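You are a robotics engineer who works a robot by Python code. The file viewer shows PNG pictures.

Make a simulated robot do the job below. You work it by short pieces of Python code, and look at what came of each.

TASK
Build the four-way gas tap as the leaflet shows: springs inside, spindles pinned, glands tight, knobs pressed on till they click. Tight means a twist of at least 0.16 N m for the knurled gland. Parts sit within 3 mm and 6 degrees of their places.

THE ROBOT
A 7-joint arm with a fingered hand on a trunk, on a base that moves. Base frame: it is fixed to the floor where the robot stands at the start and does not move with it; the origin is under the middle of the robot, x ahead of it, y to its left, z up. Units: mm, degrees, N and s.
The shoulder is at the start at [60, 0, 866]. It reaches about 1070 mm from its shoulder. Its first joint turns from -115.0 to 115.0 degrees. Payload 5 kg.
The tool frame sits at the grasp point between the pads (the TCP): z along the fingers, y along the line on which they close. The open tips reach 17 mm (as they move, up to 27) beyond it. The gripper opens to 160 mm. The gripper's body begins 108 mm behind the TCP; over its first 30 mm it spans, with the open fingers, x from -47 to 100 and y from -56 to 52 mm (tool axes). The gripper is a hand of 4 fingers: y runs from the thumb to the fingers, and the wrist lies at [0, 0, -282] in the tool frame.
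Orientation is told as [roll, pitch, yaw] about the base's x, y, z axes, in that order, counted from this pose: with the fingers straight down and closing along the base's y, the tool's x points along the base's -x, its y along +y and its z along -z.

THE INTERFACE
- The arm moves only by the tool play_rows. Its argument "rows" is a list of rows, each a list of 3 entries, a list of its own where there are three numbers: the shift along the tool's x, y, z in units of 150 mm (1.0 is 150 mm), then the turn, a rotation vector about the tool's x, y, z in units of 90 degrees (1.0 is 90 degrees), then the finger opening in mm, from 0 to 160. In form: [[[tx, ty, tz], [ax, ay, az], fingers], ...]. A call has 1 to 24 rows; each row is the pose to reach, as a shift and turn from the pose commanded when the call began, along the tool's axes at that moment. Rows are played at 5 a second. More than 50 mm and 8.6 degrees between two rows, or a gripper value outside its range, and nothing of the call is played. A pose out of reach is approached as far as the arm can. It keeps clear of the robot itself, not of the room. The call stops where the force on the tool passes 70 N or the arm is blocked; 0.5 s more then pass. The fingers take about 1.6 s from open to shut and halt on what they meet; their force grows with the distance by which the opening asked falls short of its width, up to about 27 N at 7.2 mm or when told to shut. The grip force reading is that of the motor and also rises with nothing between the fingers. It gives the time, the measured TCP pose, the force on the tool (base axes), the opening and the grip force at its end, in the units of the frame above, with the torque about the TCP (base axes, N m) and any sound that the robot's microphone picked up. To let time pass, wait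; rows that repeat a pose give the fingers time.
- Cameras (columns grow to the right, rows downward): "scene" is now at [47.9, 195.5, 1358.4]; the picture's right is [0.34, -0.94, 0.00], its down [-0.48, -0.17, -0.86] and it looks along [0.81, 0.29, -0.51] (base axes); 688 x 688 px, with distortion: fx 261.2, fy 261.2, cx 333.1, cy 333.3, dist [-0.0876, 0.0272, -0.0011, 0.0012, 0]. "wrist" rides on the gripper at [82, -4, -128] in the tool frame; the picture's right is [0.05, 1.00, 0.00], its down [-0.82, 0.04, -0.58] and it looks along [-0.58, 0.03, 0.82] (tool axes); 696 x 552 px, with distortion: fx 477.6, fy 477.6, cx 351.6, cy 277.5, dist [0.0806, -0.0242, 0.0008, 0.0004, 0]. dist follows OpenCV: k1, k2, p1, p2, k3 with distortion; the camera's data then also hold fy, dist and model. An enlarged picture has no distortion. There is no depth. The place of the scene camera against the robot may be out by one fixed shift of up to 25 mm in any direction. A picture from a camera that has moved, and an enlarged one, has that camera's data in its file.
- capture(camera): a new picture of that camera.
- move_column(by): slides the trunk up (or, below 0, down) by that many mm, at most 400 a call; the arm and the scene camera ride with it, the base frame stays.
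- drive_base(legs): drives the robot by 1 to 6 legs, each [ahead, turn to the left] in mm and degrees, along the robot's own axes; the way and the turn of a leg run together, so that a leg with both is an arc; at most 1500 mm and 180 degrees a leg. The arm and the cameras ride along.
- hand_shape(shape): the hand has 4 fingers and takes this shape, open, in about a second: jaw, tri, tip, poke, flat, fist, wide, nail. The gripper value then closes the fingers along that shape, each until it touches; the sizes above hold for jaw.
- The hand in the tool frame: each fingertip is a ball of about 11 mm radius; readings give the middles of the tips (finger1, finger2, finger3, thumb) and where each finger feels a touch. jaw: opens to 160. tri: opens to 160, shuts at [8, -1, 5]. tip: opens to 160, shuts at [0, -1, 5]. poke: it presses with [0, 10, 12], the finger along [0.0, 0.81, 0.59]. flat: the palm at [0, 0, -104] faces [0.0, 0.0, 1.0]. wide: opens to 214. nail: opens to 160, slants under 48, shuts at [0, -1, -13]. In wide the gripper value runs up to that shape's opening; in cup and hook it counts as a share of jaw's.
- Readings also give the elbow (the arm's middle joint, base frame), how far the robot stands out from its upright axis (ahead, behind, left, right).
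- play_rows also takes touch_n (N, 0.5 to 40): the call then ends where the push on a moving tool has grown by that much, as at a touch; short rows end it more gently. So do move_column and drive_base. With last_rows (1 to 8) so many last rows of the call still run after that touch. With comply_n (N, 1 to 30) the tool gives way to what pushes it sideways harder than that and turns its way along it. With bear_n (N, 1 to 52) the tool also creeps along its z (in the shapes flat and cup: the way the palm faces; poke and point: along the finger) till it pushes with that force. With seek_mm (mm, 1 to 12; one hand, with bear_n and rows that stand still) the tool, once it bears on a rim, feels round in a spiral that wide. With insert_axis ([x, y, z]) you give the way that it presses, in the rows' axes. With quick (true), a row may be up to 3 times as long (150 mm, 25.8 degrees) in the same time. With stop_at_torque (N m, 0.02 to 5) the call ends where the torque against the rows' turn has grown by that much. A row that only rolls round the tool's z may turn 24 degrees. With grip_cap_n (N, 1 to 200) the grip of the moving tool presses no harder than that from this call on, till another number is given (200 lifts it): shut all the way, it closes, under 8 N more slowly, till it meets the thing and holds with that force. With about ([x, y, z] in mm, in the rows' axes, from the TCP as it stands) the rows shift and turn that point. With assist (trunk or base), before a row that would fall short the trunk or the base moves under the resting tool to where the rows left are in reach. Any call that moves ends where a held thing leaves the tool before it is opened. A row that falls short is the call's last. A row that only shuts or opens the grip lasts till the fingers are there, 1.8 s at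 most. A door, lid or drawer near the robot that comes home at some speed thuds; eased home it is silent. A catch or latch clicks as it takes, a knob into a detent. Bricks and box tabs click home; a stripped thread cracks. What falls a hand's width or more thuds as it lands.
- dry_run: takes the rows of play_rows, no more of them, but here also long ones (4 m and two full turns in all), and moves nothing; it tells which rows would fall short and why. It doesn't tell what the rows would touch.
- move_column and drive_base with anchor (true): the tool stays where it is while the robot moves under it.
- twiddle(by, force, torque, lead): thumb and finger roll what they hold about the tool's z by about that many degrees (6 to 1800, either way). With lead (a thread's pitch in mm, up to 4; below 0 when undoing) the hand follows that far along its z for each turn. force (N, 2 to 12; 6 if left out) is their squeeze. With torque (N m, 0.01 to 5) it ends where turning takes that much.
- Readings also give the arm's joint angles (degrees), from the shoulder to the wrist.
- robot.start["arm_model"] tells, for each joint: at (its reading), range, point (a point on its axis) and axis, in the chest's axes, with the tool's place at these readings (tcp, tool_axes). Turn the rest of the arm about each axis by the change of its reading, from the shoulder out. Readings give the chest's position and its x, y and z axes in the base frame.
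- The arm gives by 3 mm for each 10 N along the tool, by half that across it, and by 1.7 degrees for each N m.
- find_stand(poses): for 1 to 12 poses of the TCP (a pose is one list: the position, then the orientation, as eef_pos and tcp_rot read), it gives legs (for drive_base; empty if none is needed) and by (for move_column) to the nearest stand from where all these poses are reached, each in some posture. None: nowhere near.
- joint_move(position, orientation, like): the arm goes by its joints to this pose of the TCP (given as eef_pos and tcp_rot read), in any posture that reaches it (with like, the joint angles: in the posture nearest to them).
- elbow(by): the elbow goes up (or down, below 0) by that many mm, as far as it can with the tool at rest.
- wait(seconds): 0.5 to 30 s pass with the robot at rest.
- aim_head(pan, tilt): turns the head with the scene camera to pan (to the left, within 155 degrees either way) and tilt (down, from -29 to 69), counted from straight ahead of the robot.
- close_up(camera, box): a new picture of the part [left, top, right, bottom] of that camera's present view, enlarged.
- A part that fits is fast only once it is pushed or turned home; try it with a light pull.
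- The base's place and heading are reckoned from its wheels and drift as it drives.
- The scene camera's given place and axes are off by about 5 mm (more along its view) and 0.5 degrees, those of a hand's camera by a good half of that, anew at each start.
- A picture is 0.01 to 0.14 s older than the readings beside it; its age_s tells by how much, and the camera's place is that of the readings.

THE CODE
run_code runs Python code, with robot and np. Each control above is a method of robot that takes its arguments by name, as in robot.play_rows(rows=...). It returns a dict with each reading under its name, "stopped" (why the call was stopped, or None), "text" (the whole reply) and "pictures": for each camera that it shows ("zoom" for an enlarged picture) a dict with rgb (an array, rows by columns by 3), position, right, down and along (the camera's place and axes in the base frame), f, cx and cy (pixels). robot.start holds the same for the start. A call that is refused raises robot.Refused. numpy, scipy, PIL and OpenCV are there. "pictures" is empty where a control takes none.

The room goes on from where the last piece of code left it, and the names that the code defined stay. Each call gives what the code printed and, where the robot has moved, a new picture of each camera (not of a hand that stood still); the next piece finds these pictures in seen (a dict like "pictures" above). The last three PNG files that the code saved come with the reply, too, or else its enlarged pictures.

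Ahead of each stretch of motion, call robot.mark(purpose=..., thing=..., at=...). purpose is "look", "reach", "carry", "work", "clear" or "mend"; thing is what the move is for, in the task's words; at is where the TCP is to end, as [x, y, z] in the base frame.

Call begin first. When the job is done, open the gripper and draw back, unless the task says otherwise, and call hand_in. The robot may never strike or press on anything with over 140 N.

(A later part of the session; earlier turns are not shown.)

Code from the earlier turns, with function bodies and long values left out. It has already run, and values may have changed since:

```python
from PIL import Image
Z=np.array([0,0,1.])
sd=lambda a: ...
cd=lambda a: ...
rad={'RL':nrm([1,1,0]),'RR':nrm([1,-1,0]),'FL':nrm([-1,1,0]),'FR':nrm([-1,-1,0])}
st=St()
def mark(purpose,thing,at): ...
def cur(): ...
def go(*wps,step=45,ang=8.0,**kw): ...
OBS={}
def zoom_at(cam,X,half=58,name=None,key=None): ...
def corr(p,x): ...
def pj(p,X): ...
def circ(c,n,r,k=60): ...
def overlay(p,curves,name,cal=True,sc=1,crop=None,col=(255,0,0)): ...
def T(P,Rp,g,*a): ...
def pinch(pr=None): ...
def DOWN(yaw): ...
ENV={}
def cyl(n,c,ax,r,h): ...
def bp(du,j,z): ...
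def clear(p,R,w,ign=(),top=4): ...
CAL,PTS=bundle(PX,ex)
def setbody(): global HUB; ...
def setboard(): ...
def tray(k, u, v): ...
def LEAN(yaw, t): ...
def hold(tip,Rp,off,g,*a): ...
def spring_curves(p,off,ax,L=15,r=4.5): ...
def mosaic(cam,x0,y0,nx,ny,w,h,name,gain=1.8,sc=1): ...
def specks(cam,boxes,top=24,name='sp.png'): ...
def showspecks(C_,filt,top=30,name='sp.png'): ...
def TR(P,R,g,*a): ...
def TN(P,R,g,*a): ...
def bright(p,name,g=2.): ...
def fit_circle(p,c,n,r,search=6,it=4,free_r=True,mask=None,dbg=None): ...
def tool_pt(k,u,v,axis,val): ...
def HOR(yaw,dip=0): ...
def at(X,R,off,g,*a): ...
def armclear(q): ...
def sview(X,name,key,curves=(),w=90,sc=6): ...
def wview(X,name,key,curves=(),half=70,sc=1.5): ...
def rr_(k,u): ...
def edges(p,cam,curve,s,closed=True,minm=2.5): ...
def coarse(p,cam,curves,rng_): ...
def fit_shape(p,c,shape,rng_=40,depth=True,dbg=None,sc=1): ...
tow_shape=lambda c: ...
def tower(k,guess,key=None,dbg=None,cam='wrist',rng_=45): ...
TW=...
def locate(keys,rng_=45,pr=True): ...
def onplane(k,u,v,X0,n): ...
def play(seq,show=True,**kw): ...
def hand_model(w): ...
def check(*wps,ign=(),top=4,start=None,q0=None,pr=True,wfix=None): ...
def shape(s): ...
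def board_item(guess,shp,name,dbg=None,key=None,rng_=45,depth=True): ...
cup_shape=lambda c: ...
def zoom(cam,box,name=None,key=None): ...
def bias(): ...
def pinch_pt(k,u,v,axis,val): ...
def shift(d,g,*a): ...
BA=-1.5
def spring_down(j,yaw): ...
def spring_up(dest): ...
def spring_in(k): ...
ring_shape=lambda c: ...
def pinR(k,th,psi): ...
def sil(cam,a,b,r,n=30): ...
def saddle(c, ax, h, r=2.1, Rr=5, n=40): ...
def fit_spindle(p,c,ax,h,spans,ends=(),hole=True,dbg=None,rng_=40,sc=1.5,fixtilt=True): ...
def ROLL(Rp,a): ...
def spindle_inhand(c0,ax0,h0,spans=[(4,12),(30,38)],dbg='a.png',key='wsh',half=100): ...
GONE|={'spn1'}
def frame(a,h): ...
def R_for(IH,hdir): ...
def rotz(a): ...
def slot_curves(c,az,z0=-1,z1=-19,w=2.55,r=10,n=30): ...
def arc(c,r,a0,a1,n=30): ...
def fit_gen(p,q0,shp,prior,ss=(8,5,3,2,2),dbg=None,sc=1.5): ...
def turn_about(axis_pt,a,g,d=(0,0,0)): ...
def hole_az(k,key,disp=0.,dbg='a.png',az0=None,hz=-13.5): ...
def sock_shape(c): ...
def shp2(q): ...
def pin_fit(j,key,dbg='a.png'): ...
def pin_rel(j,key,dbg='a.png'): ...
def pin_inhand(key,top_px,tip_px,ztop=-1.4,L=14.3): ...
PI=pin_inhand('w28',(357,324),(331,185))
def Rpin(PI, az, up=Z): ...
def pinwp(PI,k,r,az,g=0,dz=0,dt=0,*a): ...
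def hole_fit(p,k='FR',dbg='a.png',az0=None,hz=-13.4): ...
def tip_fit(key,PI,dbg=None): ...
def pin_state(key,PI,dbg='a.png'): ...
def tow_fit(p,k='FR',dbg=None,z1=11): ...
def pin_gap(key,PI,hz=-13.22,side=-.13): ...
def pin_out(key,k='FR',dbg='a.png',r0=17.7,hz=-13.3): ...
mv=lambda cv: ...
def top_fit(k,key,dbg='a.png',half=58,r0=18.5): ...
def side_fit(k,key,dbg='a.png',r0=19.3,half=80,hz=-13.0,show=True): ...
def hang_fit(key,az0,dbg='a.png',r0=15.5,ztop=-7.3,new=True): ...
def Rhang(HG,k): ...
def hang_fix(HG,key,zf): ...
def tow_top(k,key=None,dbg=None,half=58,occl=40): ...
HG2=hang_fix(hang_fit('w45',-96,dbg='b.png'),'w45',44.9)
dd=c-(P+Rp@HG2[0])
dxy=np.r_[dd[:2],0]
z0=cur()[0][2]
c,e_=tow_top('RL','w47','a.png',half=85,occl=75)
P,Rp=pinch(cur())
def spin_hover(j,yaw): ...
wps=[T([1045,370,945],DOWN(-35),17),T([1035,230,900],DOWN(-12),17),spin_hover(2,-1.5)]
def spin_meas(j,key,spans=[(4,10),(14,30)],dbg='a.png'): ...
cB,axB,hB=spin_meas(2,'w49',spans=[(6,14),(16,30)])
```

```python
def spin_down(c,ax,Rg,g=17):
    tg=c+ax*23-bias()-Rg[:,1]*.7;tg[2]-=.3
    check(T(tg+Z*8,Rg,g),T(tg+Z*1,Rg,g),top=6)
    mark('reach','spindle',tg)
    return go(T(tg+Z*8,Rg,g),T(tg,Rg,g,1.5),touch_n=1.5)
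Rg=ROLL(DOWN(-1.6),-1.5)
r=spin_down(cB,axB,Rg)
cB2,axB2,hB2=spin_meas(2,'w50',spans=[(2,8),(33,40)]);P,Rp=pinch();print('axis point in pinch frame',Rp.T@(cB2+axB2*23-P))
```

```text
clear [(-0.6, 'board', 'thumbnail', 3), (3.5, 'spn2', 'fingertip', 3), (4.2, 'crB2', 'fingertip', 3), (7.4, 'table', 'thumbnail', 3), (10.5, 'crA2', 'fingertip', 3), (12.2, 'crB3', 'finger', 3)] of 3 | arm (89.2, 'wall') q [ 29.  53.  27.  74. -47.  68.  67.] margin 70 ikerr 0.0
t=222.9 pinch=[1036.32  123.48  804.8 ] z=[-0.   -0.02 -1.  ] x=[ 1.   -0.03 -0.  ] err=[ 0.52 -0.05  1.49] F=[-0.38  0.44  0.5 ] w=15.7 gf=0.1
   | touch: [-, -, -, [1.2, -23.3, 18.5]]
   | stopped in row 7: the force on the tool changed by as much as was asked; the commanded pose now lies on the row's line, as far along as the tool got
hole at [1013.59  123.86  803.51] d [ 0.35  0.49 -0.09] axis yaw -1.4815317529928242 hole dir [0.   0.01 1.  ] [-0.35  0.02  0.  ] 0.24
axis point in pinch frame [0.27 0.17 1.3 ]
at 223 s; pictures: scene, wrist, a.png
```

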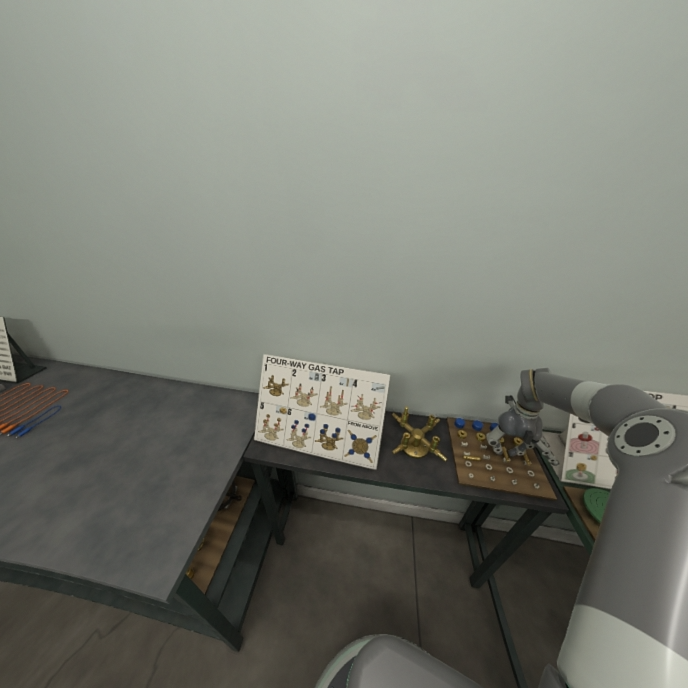

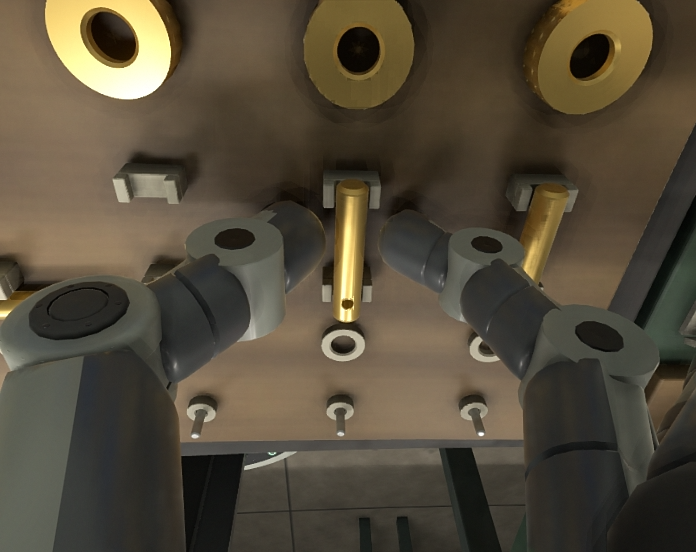

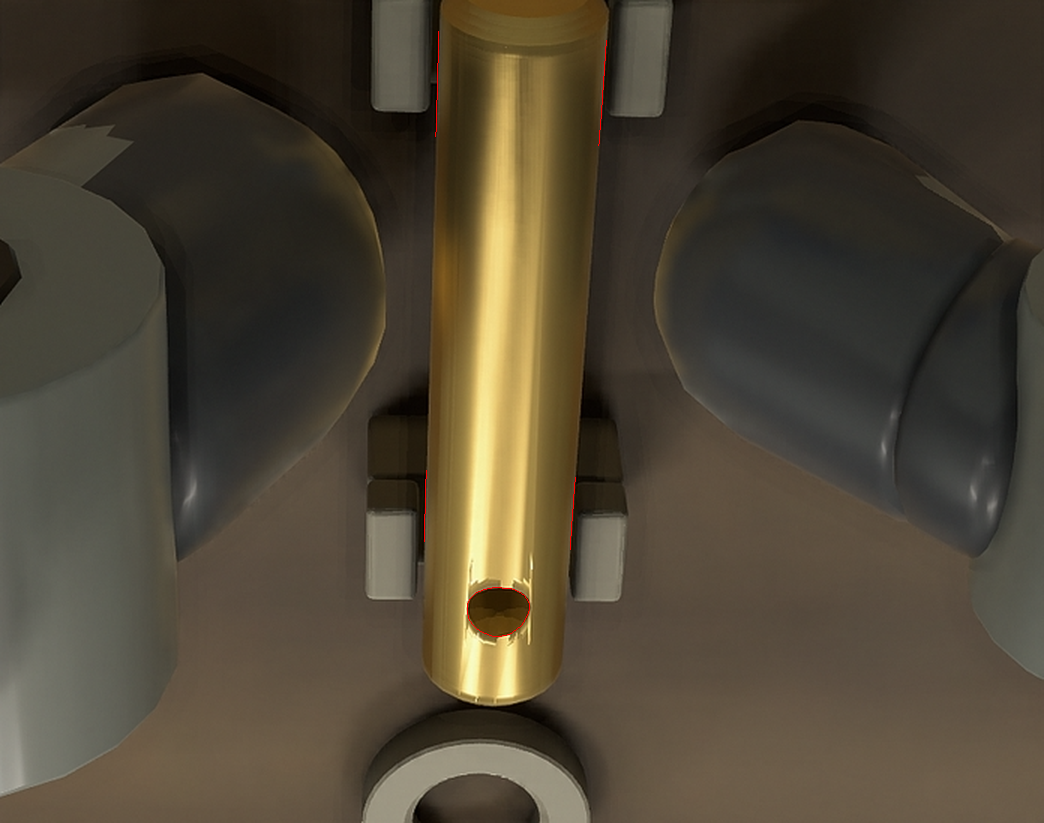

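```python
p0,R0=cur();dy=-.3*Rg[:,1]
mark('carry','spindle',TW['FR']+Z*10)
seq=[(p0+dy,R0,0),(p0+dy,R0,0),(p0+dy,R0,0),(p0+dy+Z*4,R0,0),(p0+dy+Z*12,R0,0),(p0+dy+Z*30,R0,0)]
r=play(seq,grip_cap_n=4.5)
GONE.add('spn2');ENV.pop('spn2',None);st.idle=100
IHB=spindle_inhand([-23,.6,1.5],[1,0,0],[0,0,-1],key='w51')
def spin_hov(IH,az,h): return hold(TW['FR']+Z*(h+9),R_for(IH,[cd(az),sd(az),0]),IH[0],0)
wps=[T([1015,190,890],HOR(12,65),0),T([975,285,935],HOR(35,25),0),spin_hov(IHB,225,12)]
q=check(*wps,wfix=6.5);check(spin_hov(IHB,225,-23),start=wps[-1][:2],q0=q,wfix=6.5)
```

```text
t=225.0 pinch=[1035.42  124.98  834.91] z=[-0.   -0.02 -1.  ] x=[ 1.   -0.03 -0.  ] err=[-0.39  1.14  0.13] F=[-0.31 -0.32 -1.3 ] w=4.9 gf=4.6
   | touch: [-, [-0.5, 4.2, 5.7], -, [0.2, -6.2, 5.4]]
in hand: hole [-23.32  -0.17   2.08] axis [99.99 -0.05 -1.35] hole dir [ -1.35   0.44 -99.99] e 0.24
clear [(22.5, 'crB2', 'fingernail', 0), (23.2, 'mop', 'f3', 0), (24.9, 'crA2', 'fingernail', 0), (32.0, 'wall', 'cam', 0)] of 38 | arm (102.1, 'wall') q [ 89. 104.  80. 124. -40.  18.  14.] margin 21 ikerr 0.0
clear [(-1.0, 'towFR', 'thumbtip', 4), (31.1, 'table', 'box', 4), (34.0, 'towbFR', 'thumb', 4), (35.0, 'board', 'box', 4)] of 4 | arm (78.6, 'green') q [ 89. 114.  79. 121. -43.  23.   5.] margin 23 ikerr 0.0
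at 225 s; pictures: scene, wrist, a.png
```

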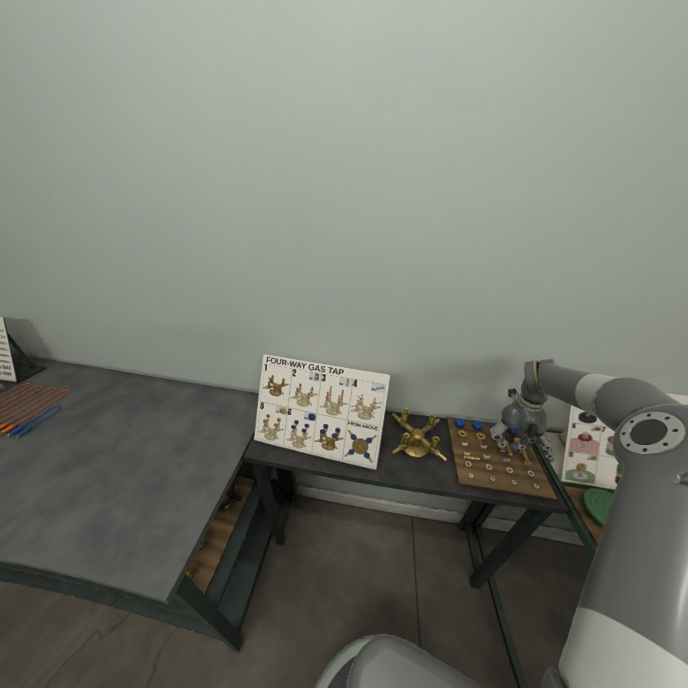

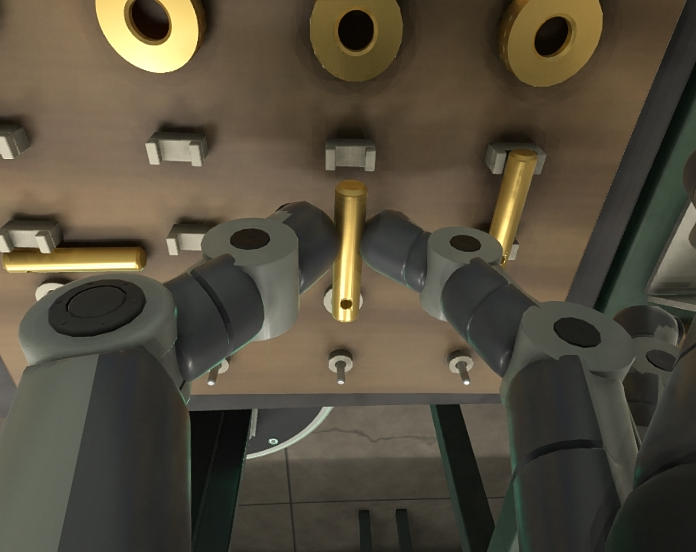

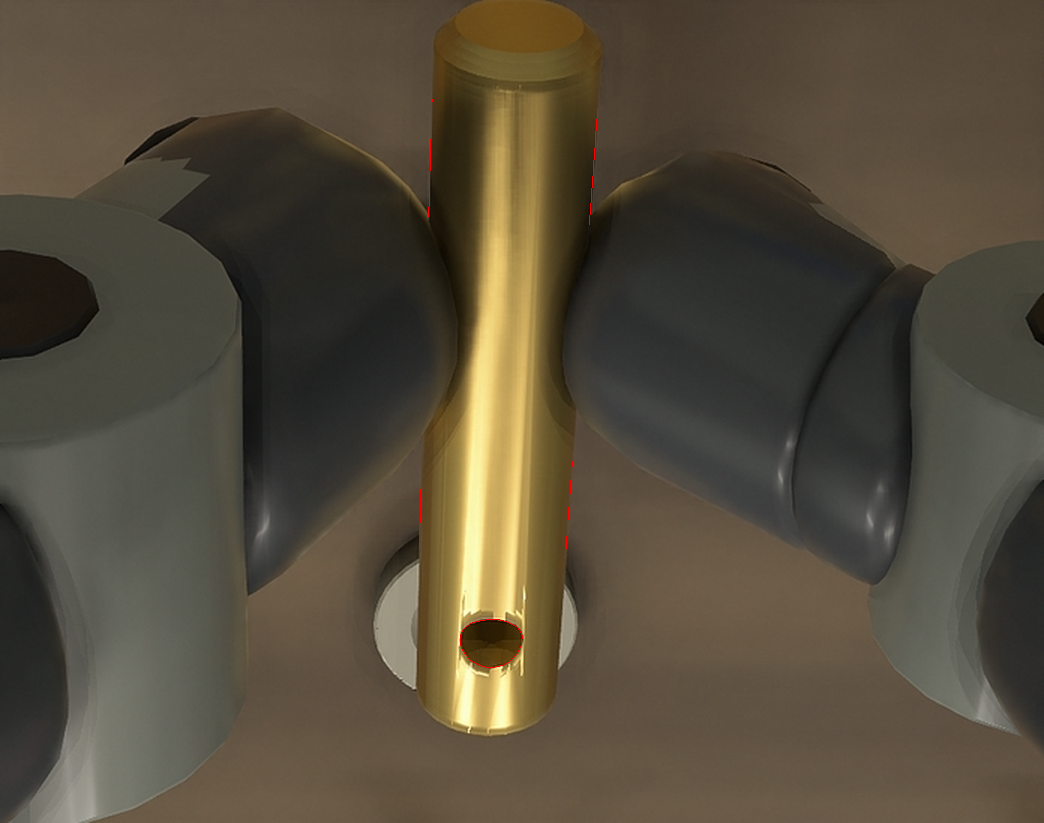

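```python
go(*wps)
IHB2=spindle_inhand(*IHB,key='w52',dbg='b.png')
def tow_side(k,key,dbg='a.png'):
    p=zoom_at('wrist',TW[k]-Z*3,58,None,key);cam=corr(p,CAL);a0=np.degrees(np.arctan2(rad[k][1],rad[k][0]))%360
    shp=lambda c:sil(cam,c-[0,0,3],c-[0,0,18],10)+slot_curves(c,a0-.4,-1,-18)+[arc(c-[0,0,.3],10,a0+17,a0+90),arc(c-[0,0,.3],10,a0-90,a0-17),arc(c,6.7,a0+30,a0+100),arc(c,6.7,a0-100,a0-30),arc(c-Z*20,10,a0-60,a0+60)]
    c,u,e,s=fit_shape(p,TW[k],shp,50,dbg=dbg,sc=1.5);return c,e
c,e_=tow_side('FR','w53');P,Rp=pinch();foot=P+Rp@(IHB2[0]-9*IHB2[1]);dd=c-foot;print('FR - foot',dd,round(e_,2),c-TW['FR'],'axis',Rp@IHB2[1],'hole az',np.degrees(np.arctan2(*(Rp@IHB2[2])[1::-1]))%360)
```

```text
t=228.2 pinch=[987.7  365.05 928.7 ] z=[ 0.71  0.7  -0.01] x=[0.   0.01 1.  ] err=[ 0.51 -0.26 -0.26] F=[-0.6   0.41 -0.4 ] w=4.8 gf=4.7
   | touch: [-, [-0.1, 4.0, 5.7], -, [0.4, -6.8, 5.9]]
in hand: hole [-29.82   0.55  11.89] axis [ 97.09  -2.11 -23.86] hole dir [-23.94  -5.13 -96.96] e 0.26
FR - foot [-9.2  -7.58 -5.83] 0.25 [ 0.58 -0.27 -0.43] axis [-0.18 -0.14  0.97] hole az 221.5477104122598
at 228 s; pictures: scene, wrist, b.png, a.png
```

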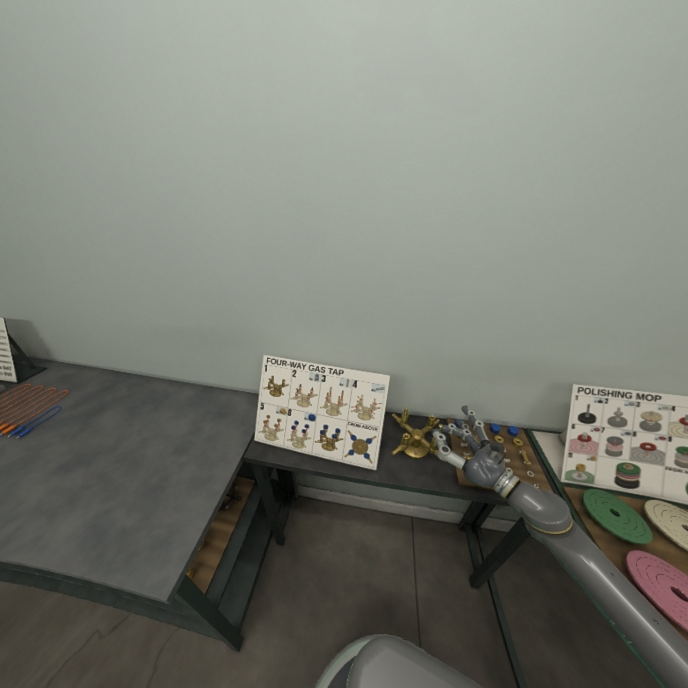

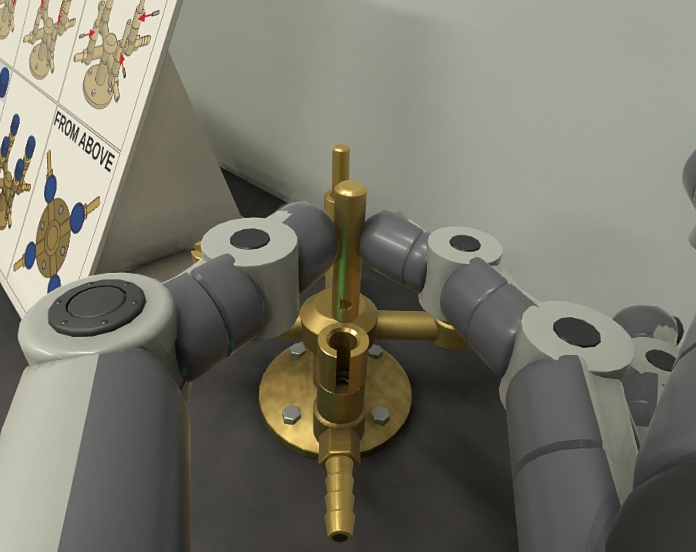

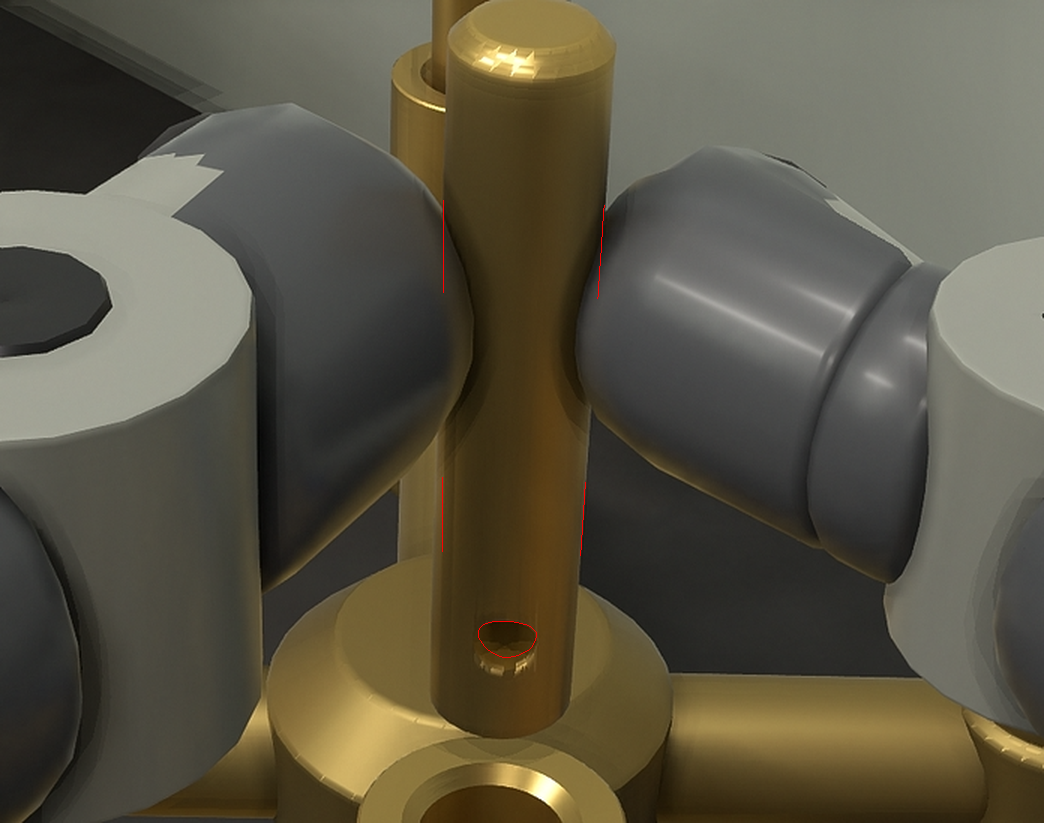

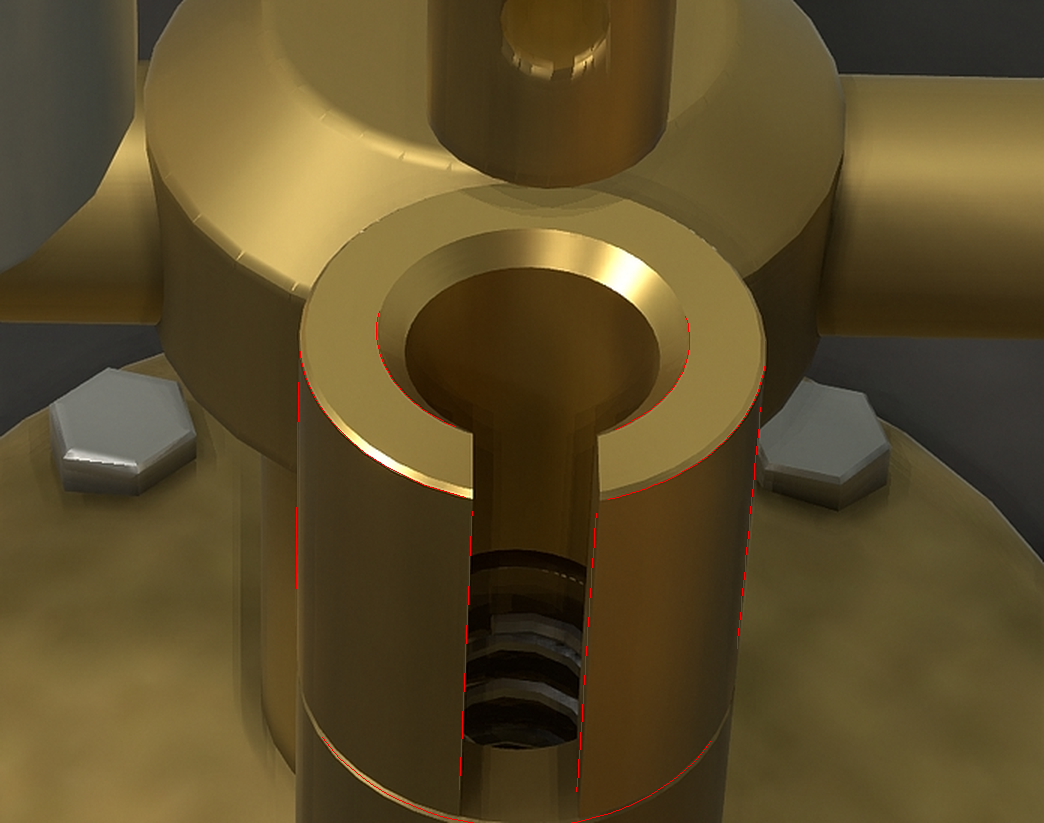

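```python
def ih_curves(IH,P,Rp,cam):
    c=P+Rp@IH[0];a=Rp@IH[1];h=Rp@IH[2];return sil(cam,c-a*8,c+a*41,5)+[saddle(c,a,h),circ(c-a*8.1,a,5)]
p=OBS['w52'];P,Rp=pinch(p['tcp']);overlay(p,ih_curves(IHB,P,Rp,corr(p,CAL)),'a.png',sc=1.5)
P,Rp=pinch(OBS['w53']['tcp']);foot=P+Rp@(IHB[0]-9*IHB[1]);dd=c-foot;print('FR - foot',dd,'axis',Rp@IHB[1],'hole az',np.degrees(np.arctan2(*(Rp@IHB[2])[1::-1]))%360)
p=OBS['w53'];overlay(p,ih_curves(IHB,P,Rp,corr(p,CAL)),'b.png',sc=1.5)
p=zoom('wrist',[0,95,116,245],'c.png','lf4')
```

```text
FR - foot [ -0.14   0.01 -12.19] axis [-0.01  0.    1.  ] hole az 224.7729296086946
at 228 s; pictures: a.png, b.png, c.png
```

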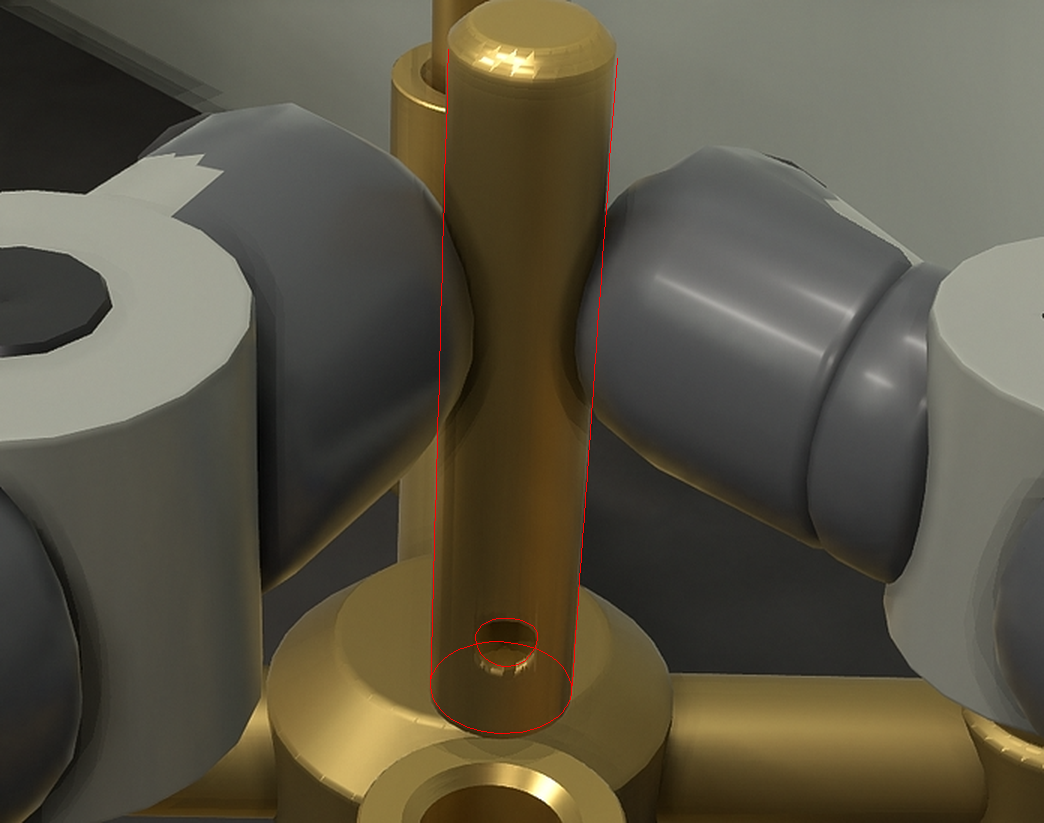

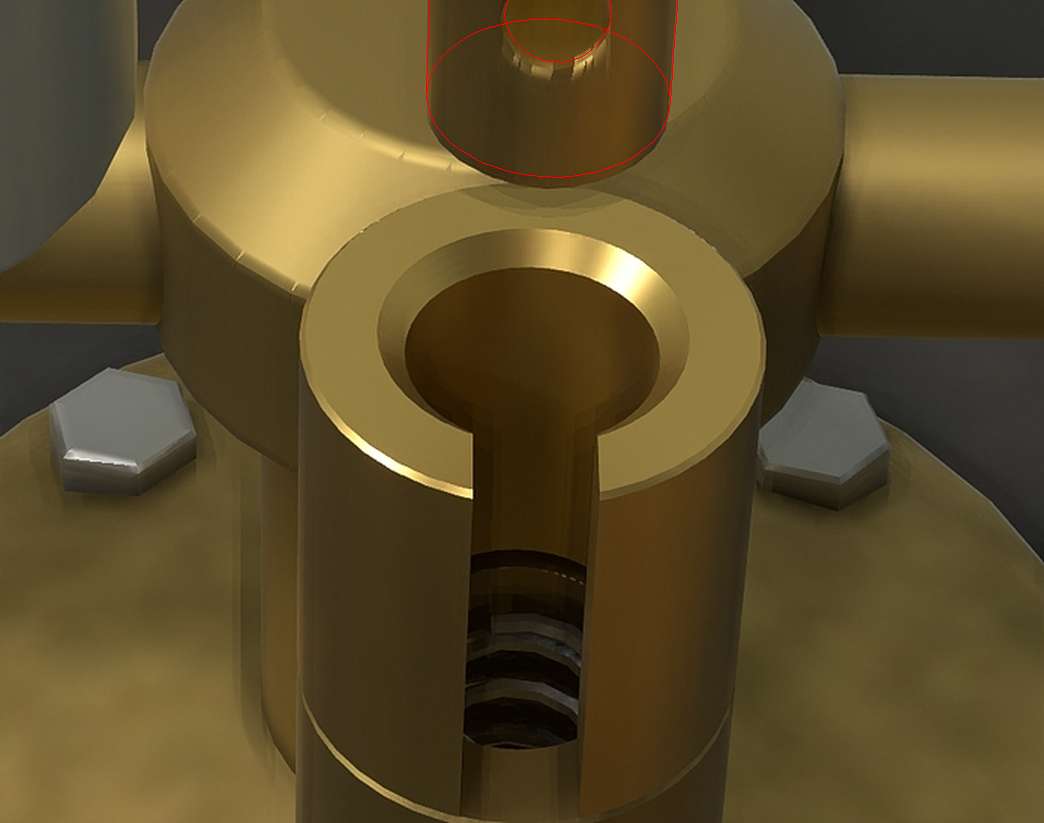

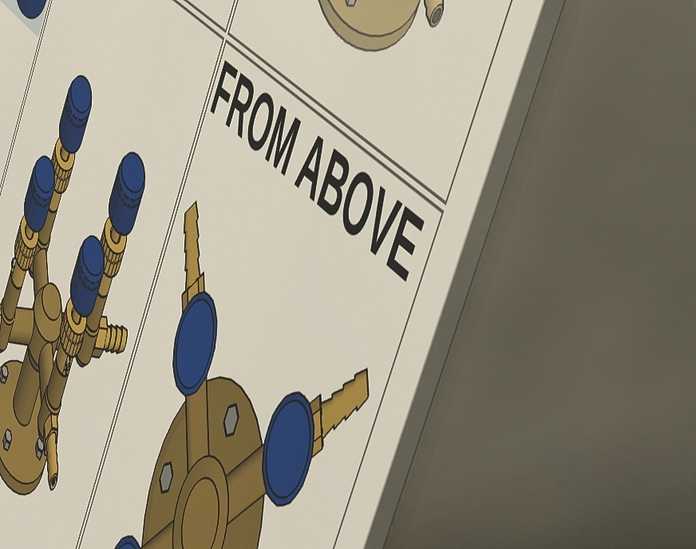

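```python
dxy=np.r_[dd[:2],0];z0=cur()[0][2]
r=go(shift(dxy+Z*(dd[2]+3),0,4),shift(dxy+Z*(dd[2]-16),0,4),shift(dxy+Z*(dd[2]-21.8),0,2),touch_n=2)
print('foot',-(z0-cur()[0][2])-dd[2])
def spin_disp(p,cT):
    cam=corr(p,CAL);t=np.cross(Z,rad['FR'])
    return cam,t
cT,azs,hq=hole_az('FR','w54',hz=-12.5)
P,Rp=pinch();print('spindle axis rel. tower (from in-hand)',(P+Rp@IHB[0]-cT)@rad['FR'],(P+Rp@IHB[0]-cT)@np.cross(Z,rad['FR']),(P+Rp@IHB[0]-cT)[2])
```

```text
t=230.9 pinch=[988.4  365.56 895.39] z=[ 0.71  0.7  -0.01] x=[0.01 0.01 1.  ] err=[1.35 0.23 0.42] F=[-0.41 -0.29  0.  ] w=3.6 gf=5.1
   | touch: [-, [0.4, 4.5, 6.1], -, [-0.1, -5.1, 6.4]]
foot -21.799999999999955
tower [ 0.62 -0.41  0.7 ] slot az 224.8 e 0.26 | hole z -12.68 az 231.1 e 0.33
spindle axis rel. tower (from in-hand) -0.9509911520477113 -5.618081735961166e-05 -13.247262494971892
at 231 s; pictures: scene, wrist, a.png
```

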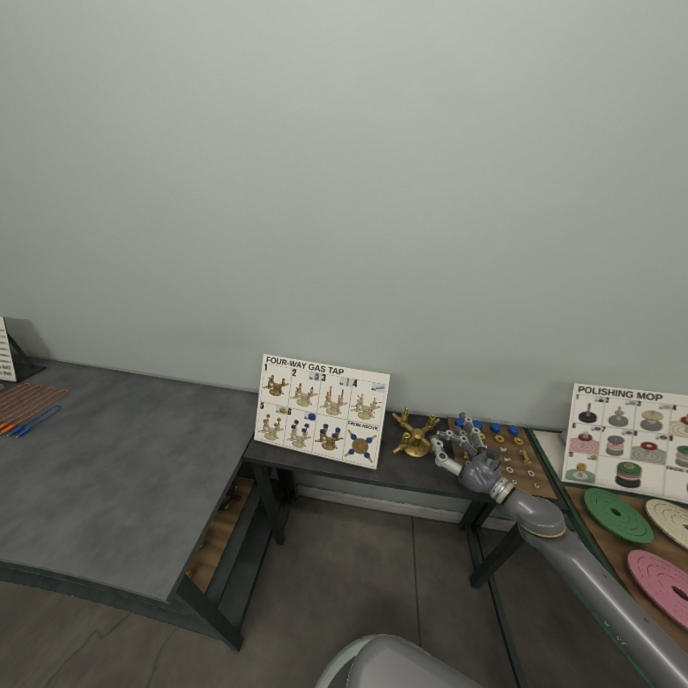

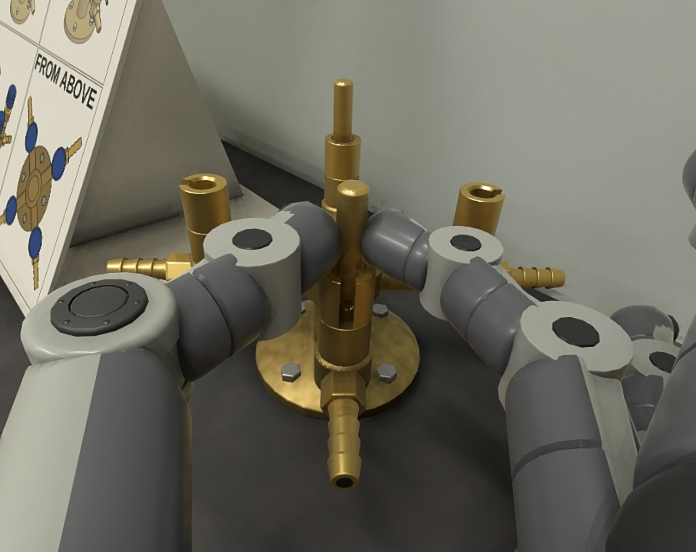

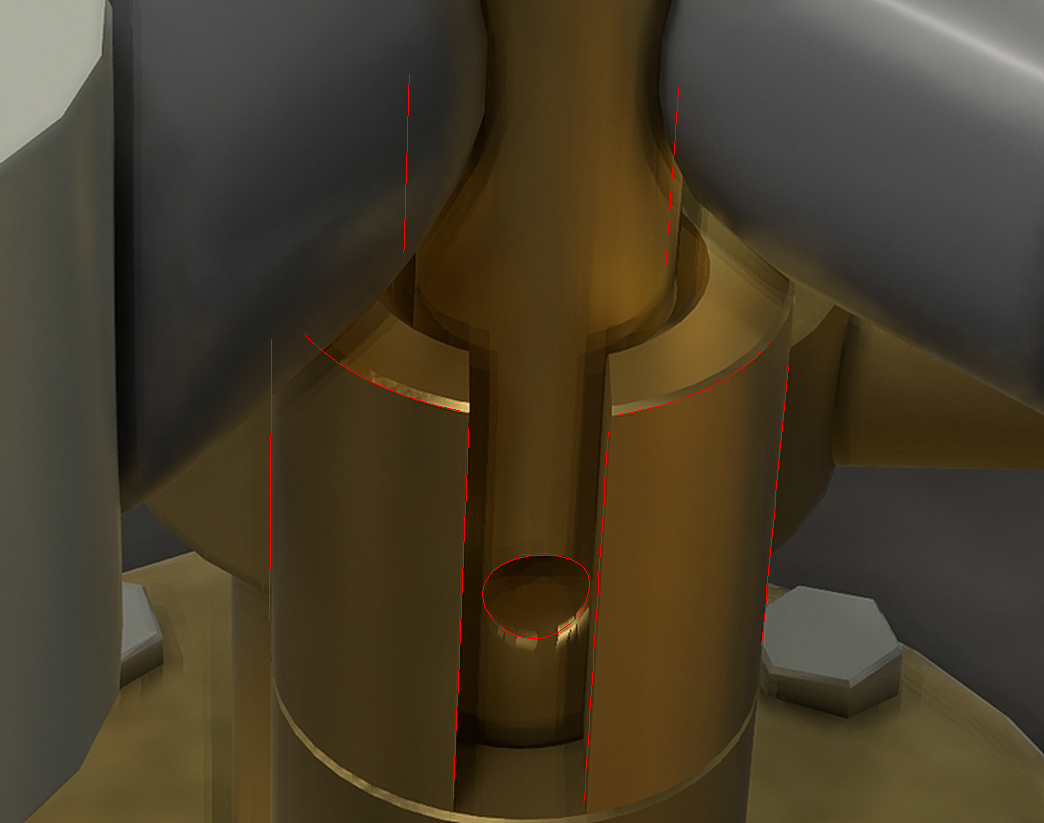

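```python
cyl('SFR',TW['FR'],Z,5,29.5);st.idle=125
def pinpos(j): a=bp(-40,j,0);a[2]=806.3;return a
P,Rp=pinch(cur());zdir=Rp[:,2]
for yaw in(20,30,40): print(yaw,clear(*T(pinpos(1)-[0,0,1.8],DOWN(yaw),4),top=6))
Rg=ROLL(DOWN(30),-1.0)
wps=[T(P,Rp,21),T(P-zdir*22+Z*2,Rp,21),T([948,285,885],HOR(38,35),16),T(pinpos(1)+[0,0,20],Rg,14)]
check(*wps,ign=('SFR','towFR'))
mark('clear','spindle',P-zdir*22)
go(*wps[:2])
pz=zoom_at('wrist',TW['FR']-[0,0,5],58,None,'w55');hole_fit(pz,dbg='b.png')
mark('reach','pin',pinpos(1))
go(*wps[2:])
cp=pin_fit(1,'w56')
```

```text
20 [(-0.5, 'board', 'fingernail'), (0.7, 'pin1', 'fingertip'), (0.8, 'sock1', 'fingertip'), (7.5, 'table', 'fingernail'), (12.5, 'pin3', 'f3'), (12.6, 'crA3', 'f1')]
30 [(-0.5, 'board', 'fingernail'), (0.7, 'pin1', 'fingertip'), (0.8, 'sock1', 'fingertip'), (7.5, 'table', 'fingernail'), (16.7, 'cup1', 'fingertip'), (19.0, 'spn3', 'f3')]
40 [(-0.5, 'board', 'fingernail'), (0.7, 'pin1', 'fingertip'), (0.8, 'sock1', 'fingertip'), (7.5, 'table', 'fingernail'), (8.8, 'spn3', 'f3'), (10.1, 'crB2', 'f1')]
clear [(12.5, 'pin1', 'fingernail', 33), (20.3, 'sock1', 'fingernail', 34), (21.7, 'board', 'thumbnail', 34), (28.3, 'cup1', 'fingernail', 34)] of 34 | arm (84.3, 'green') q [ 39.  37.  35. 104. -42.  52.  46.] margin 20 ikerr 0.0
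t=232.6 pinch=[973.1  349.64 895.47] z=[ 0.71  0.7  -0.01] x=[0.01 0.01 1.  ] err=[ 1.66 -0.2  -1.78] F=[-0.41 -0.29 -0.5 ] w=20.5 gf=0.0
tower [ 1.8  -0.76 -0.66] slot az 224.6 e 0.25 spindle off [-0.04 -0.11] | hole z -13.66 az 226.6 e 0.26
t=235.5 pinch=[943.12 187.94 826.03] z=[ 0.01 -0.01 -1.  ] x=[0.87 0.5  0.  ] err=[ 1.72  0.63 -0.27] F=[ 1.03  0.93 -0.4 ] w=16.0 gf=0.1
socket [942.65 187.9  794.46] d [1.26 0.63 0.16] 0.25 pin off [0.29 0.22] 0.28
at 236 s; pictures: scene, wrist, b.png, a.png
```

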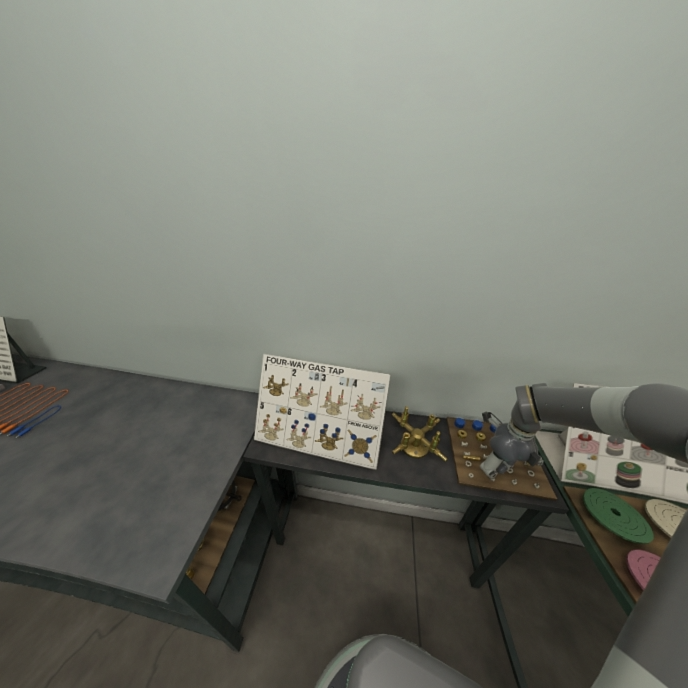

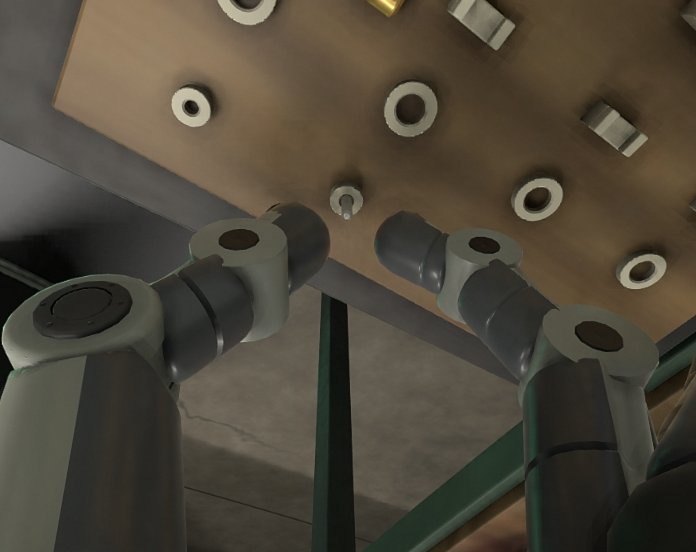

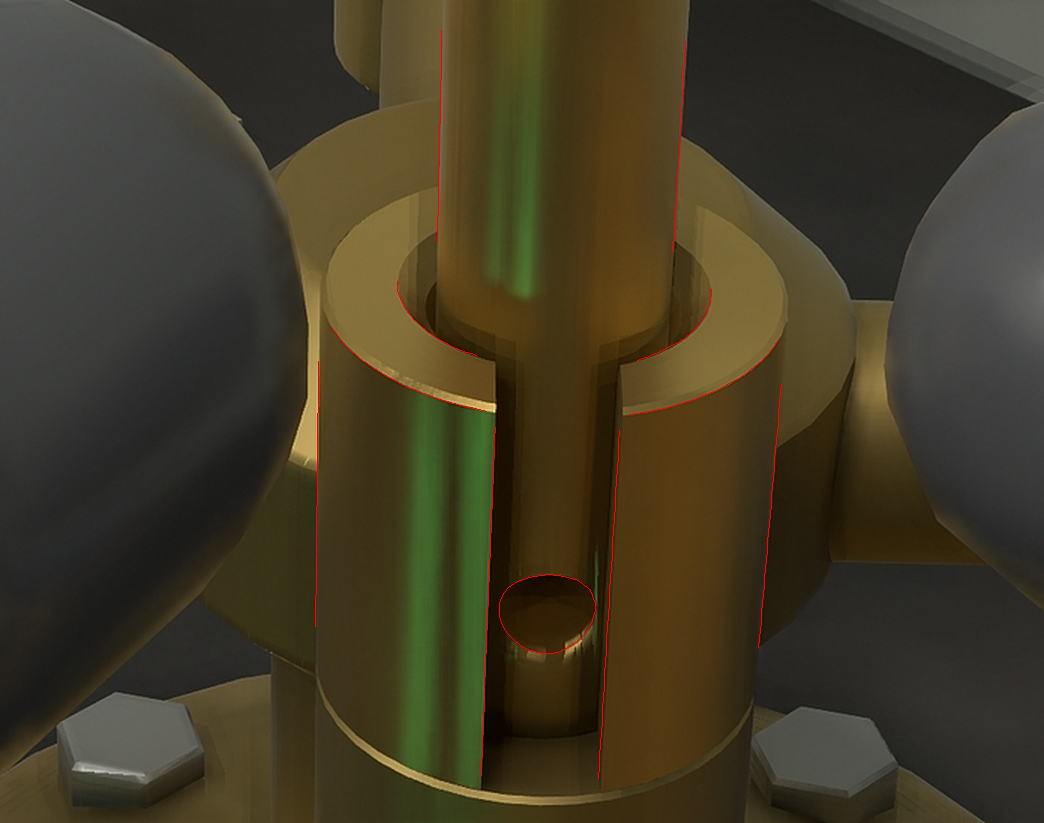

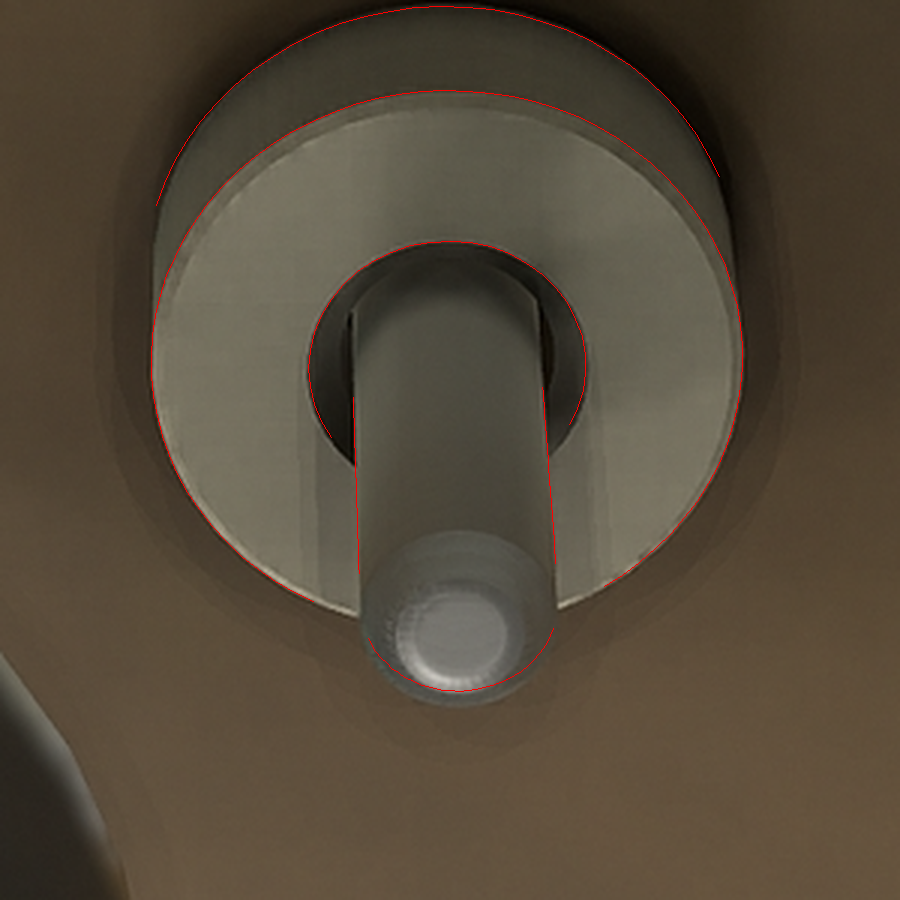

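```python
def pin_down(cp,Rg):
    tgt=np.r_[cp[:2],803.4+(cp[2]-794.3)]-bias()-Rg[:,1]*.7
    mark('reach','pin',tgt)
    return go(T(tgt+[0,0,7],Rg,14),T(tgt,Rg,14,1.5),touch_n=1.5)
r=pin_down(cp-np.array([.3,.18,0]),Rg)
o=pin_rel(1,'w57')
```

```text
t=238.0 pinch=[942.29 188.81 804.7 ] z=[ 0.01 -0.02 -1.  ] x=[0.87 0.5  0.  ] err=[1.71 0.91 0.88] F=[0.09 0.29 1.1 ] w=14.0 gf=0.1
   | touch: [-, -, -, [0.1, -21.1, 18.7]]
   | stopped in row 6: the force on the tool changed by as much as was asked; the commanded pose now lies on the row's line, as far along as the tool got
socket [942.54 188.32 795.41] 0.25 pin off [-0.06  0.01] 0.23 pin top in pinch frame [-0.06  0.56 -2.9 ]
socket [941.86 187.88 793.88] 0.48 pin off [0.09 0.04] 0.4 pin top in pinch frame [-0.74  0.62 -1.37]
at 238 s; pictures: scene, wrist, a.png
```

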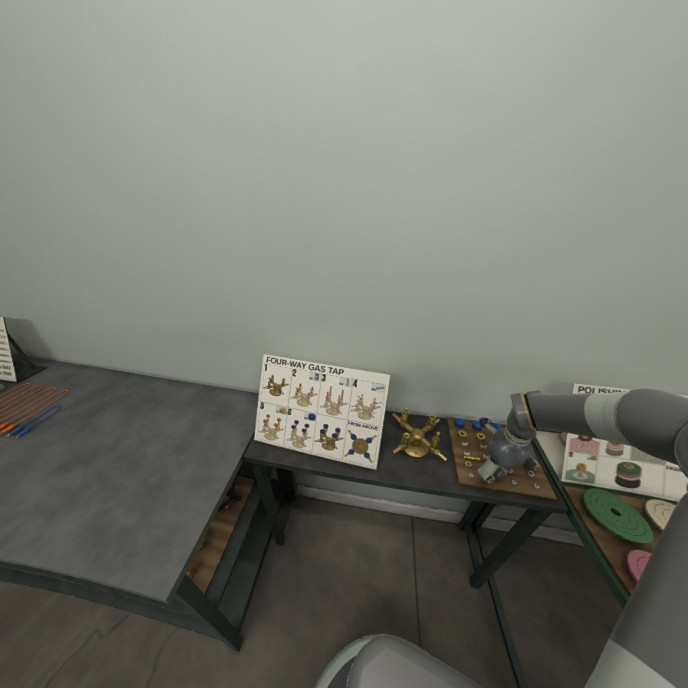

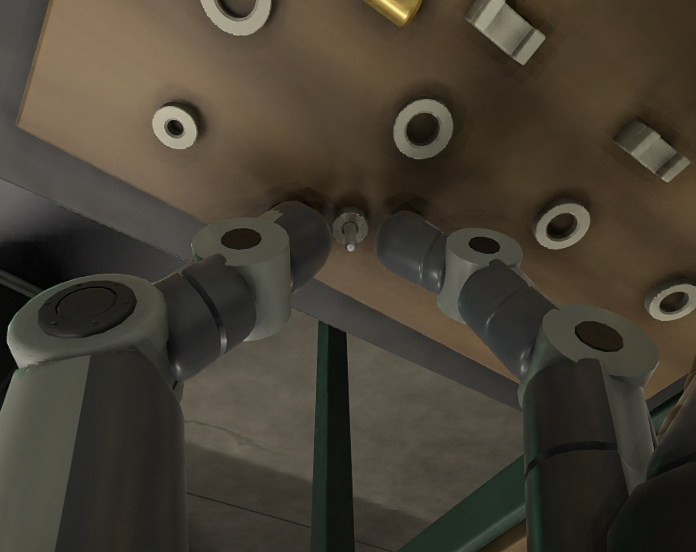

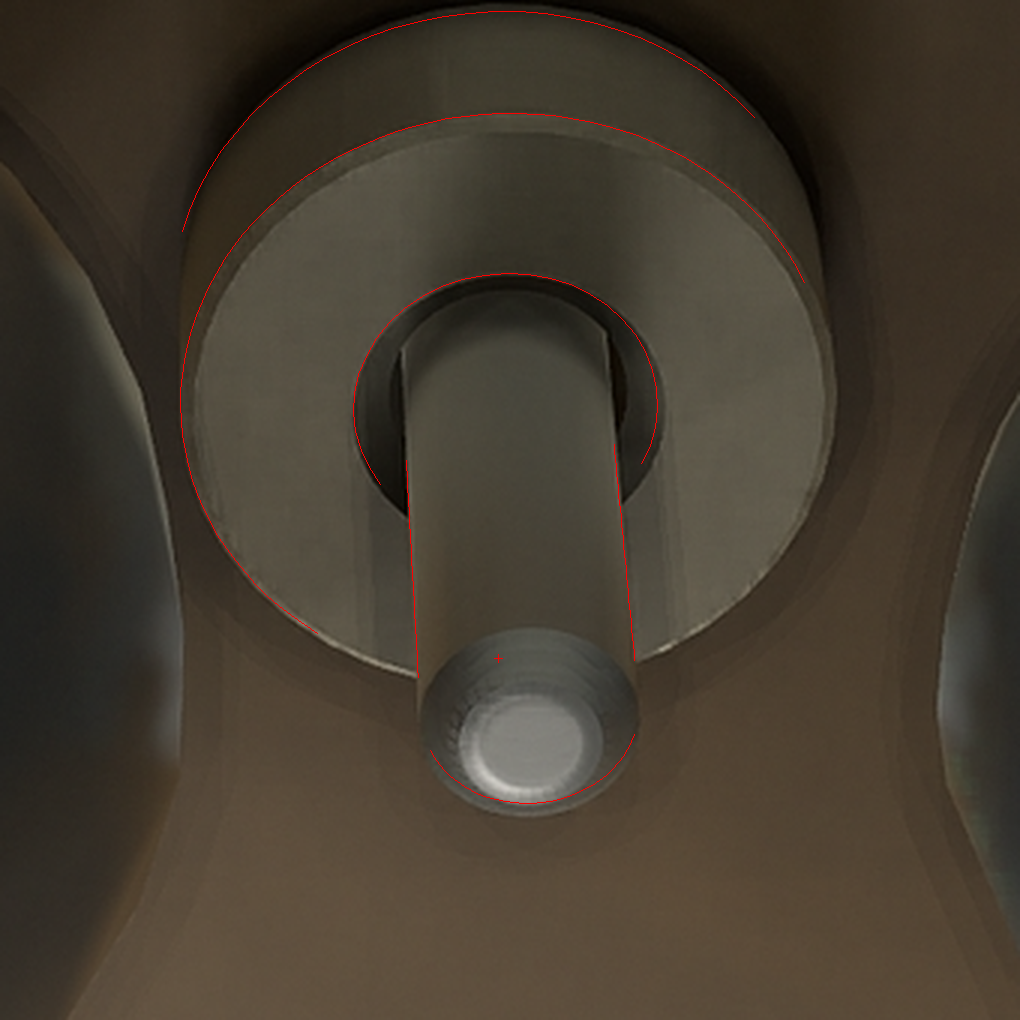

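```python
def pin_up(j,Rg,dy,key):
    p0,R0=cur();dy=dy*Rg[:,1]
    mark('carry','pin',TW['FR']+rad['FR']*17-Z*13)
    r=play([(p0+dy,R0,0),(p0+dy,R0,0),(p0+dy+Z*3,R0,0),(p0+dy+Z*8,R0,0),(p0+dy+Z*25,R0,0)],grip_cap_n=6)
    GONE.add(f'pin{j}');ENV.pop(f'pin{j}',None);st.idle=98
    P,Rp=pinch();pz=zoom_at('wrist',P+Rp[:,2]*6,58,None,key)
    u,v=pj(corr(pz,CAL),P+Rp[:,2]*6);u=int(u);v=int(v)
    Image.fromarray(np.clip(pz['rgb']*2.5,0,255).astype(np.uint8)).crop((u-70,v-120,u+70,v+130)).resize((700,1250),Image.LANCZOS).save('b.png');print('crop origin',u-70,v-120)
pin_up(1,Rg,-.3,'w58')
PIB=tip_fit('w58',PI,'a.png');print(PIB)
```

```text
t=239.9 pinch=[941.88 188.27 829.24] z=[ 0.01 -0.02 -1.  ] x=[0.87 0.5  0.  ] err=[ 1.45  0.11 -0.84] F=[ 0.45 -0.88 -0.4 ] w=0.1 gf=6.1
   | touch: [-, [-0.4, 2.9, 5.6], -, [0.1, -0.3, 5.4]]
crop origin 265 134
pin tilt change [ 0.79 -1.31] 0.6
(array([ 0.92, -0.95, 13.67]), array([ 0.07, -0.11,  0.99]))
at 240 s; pictures: scene, wrist, b.png, a.png
```

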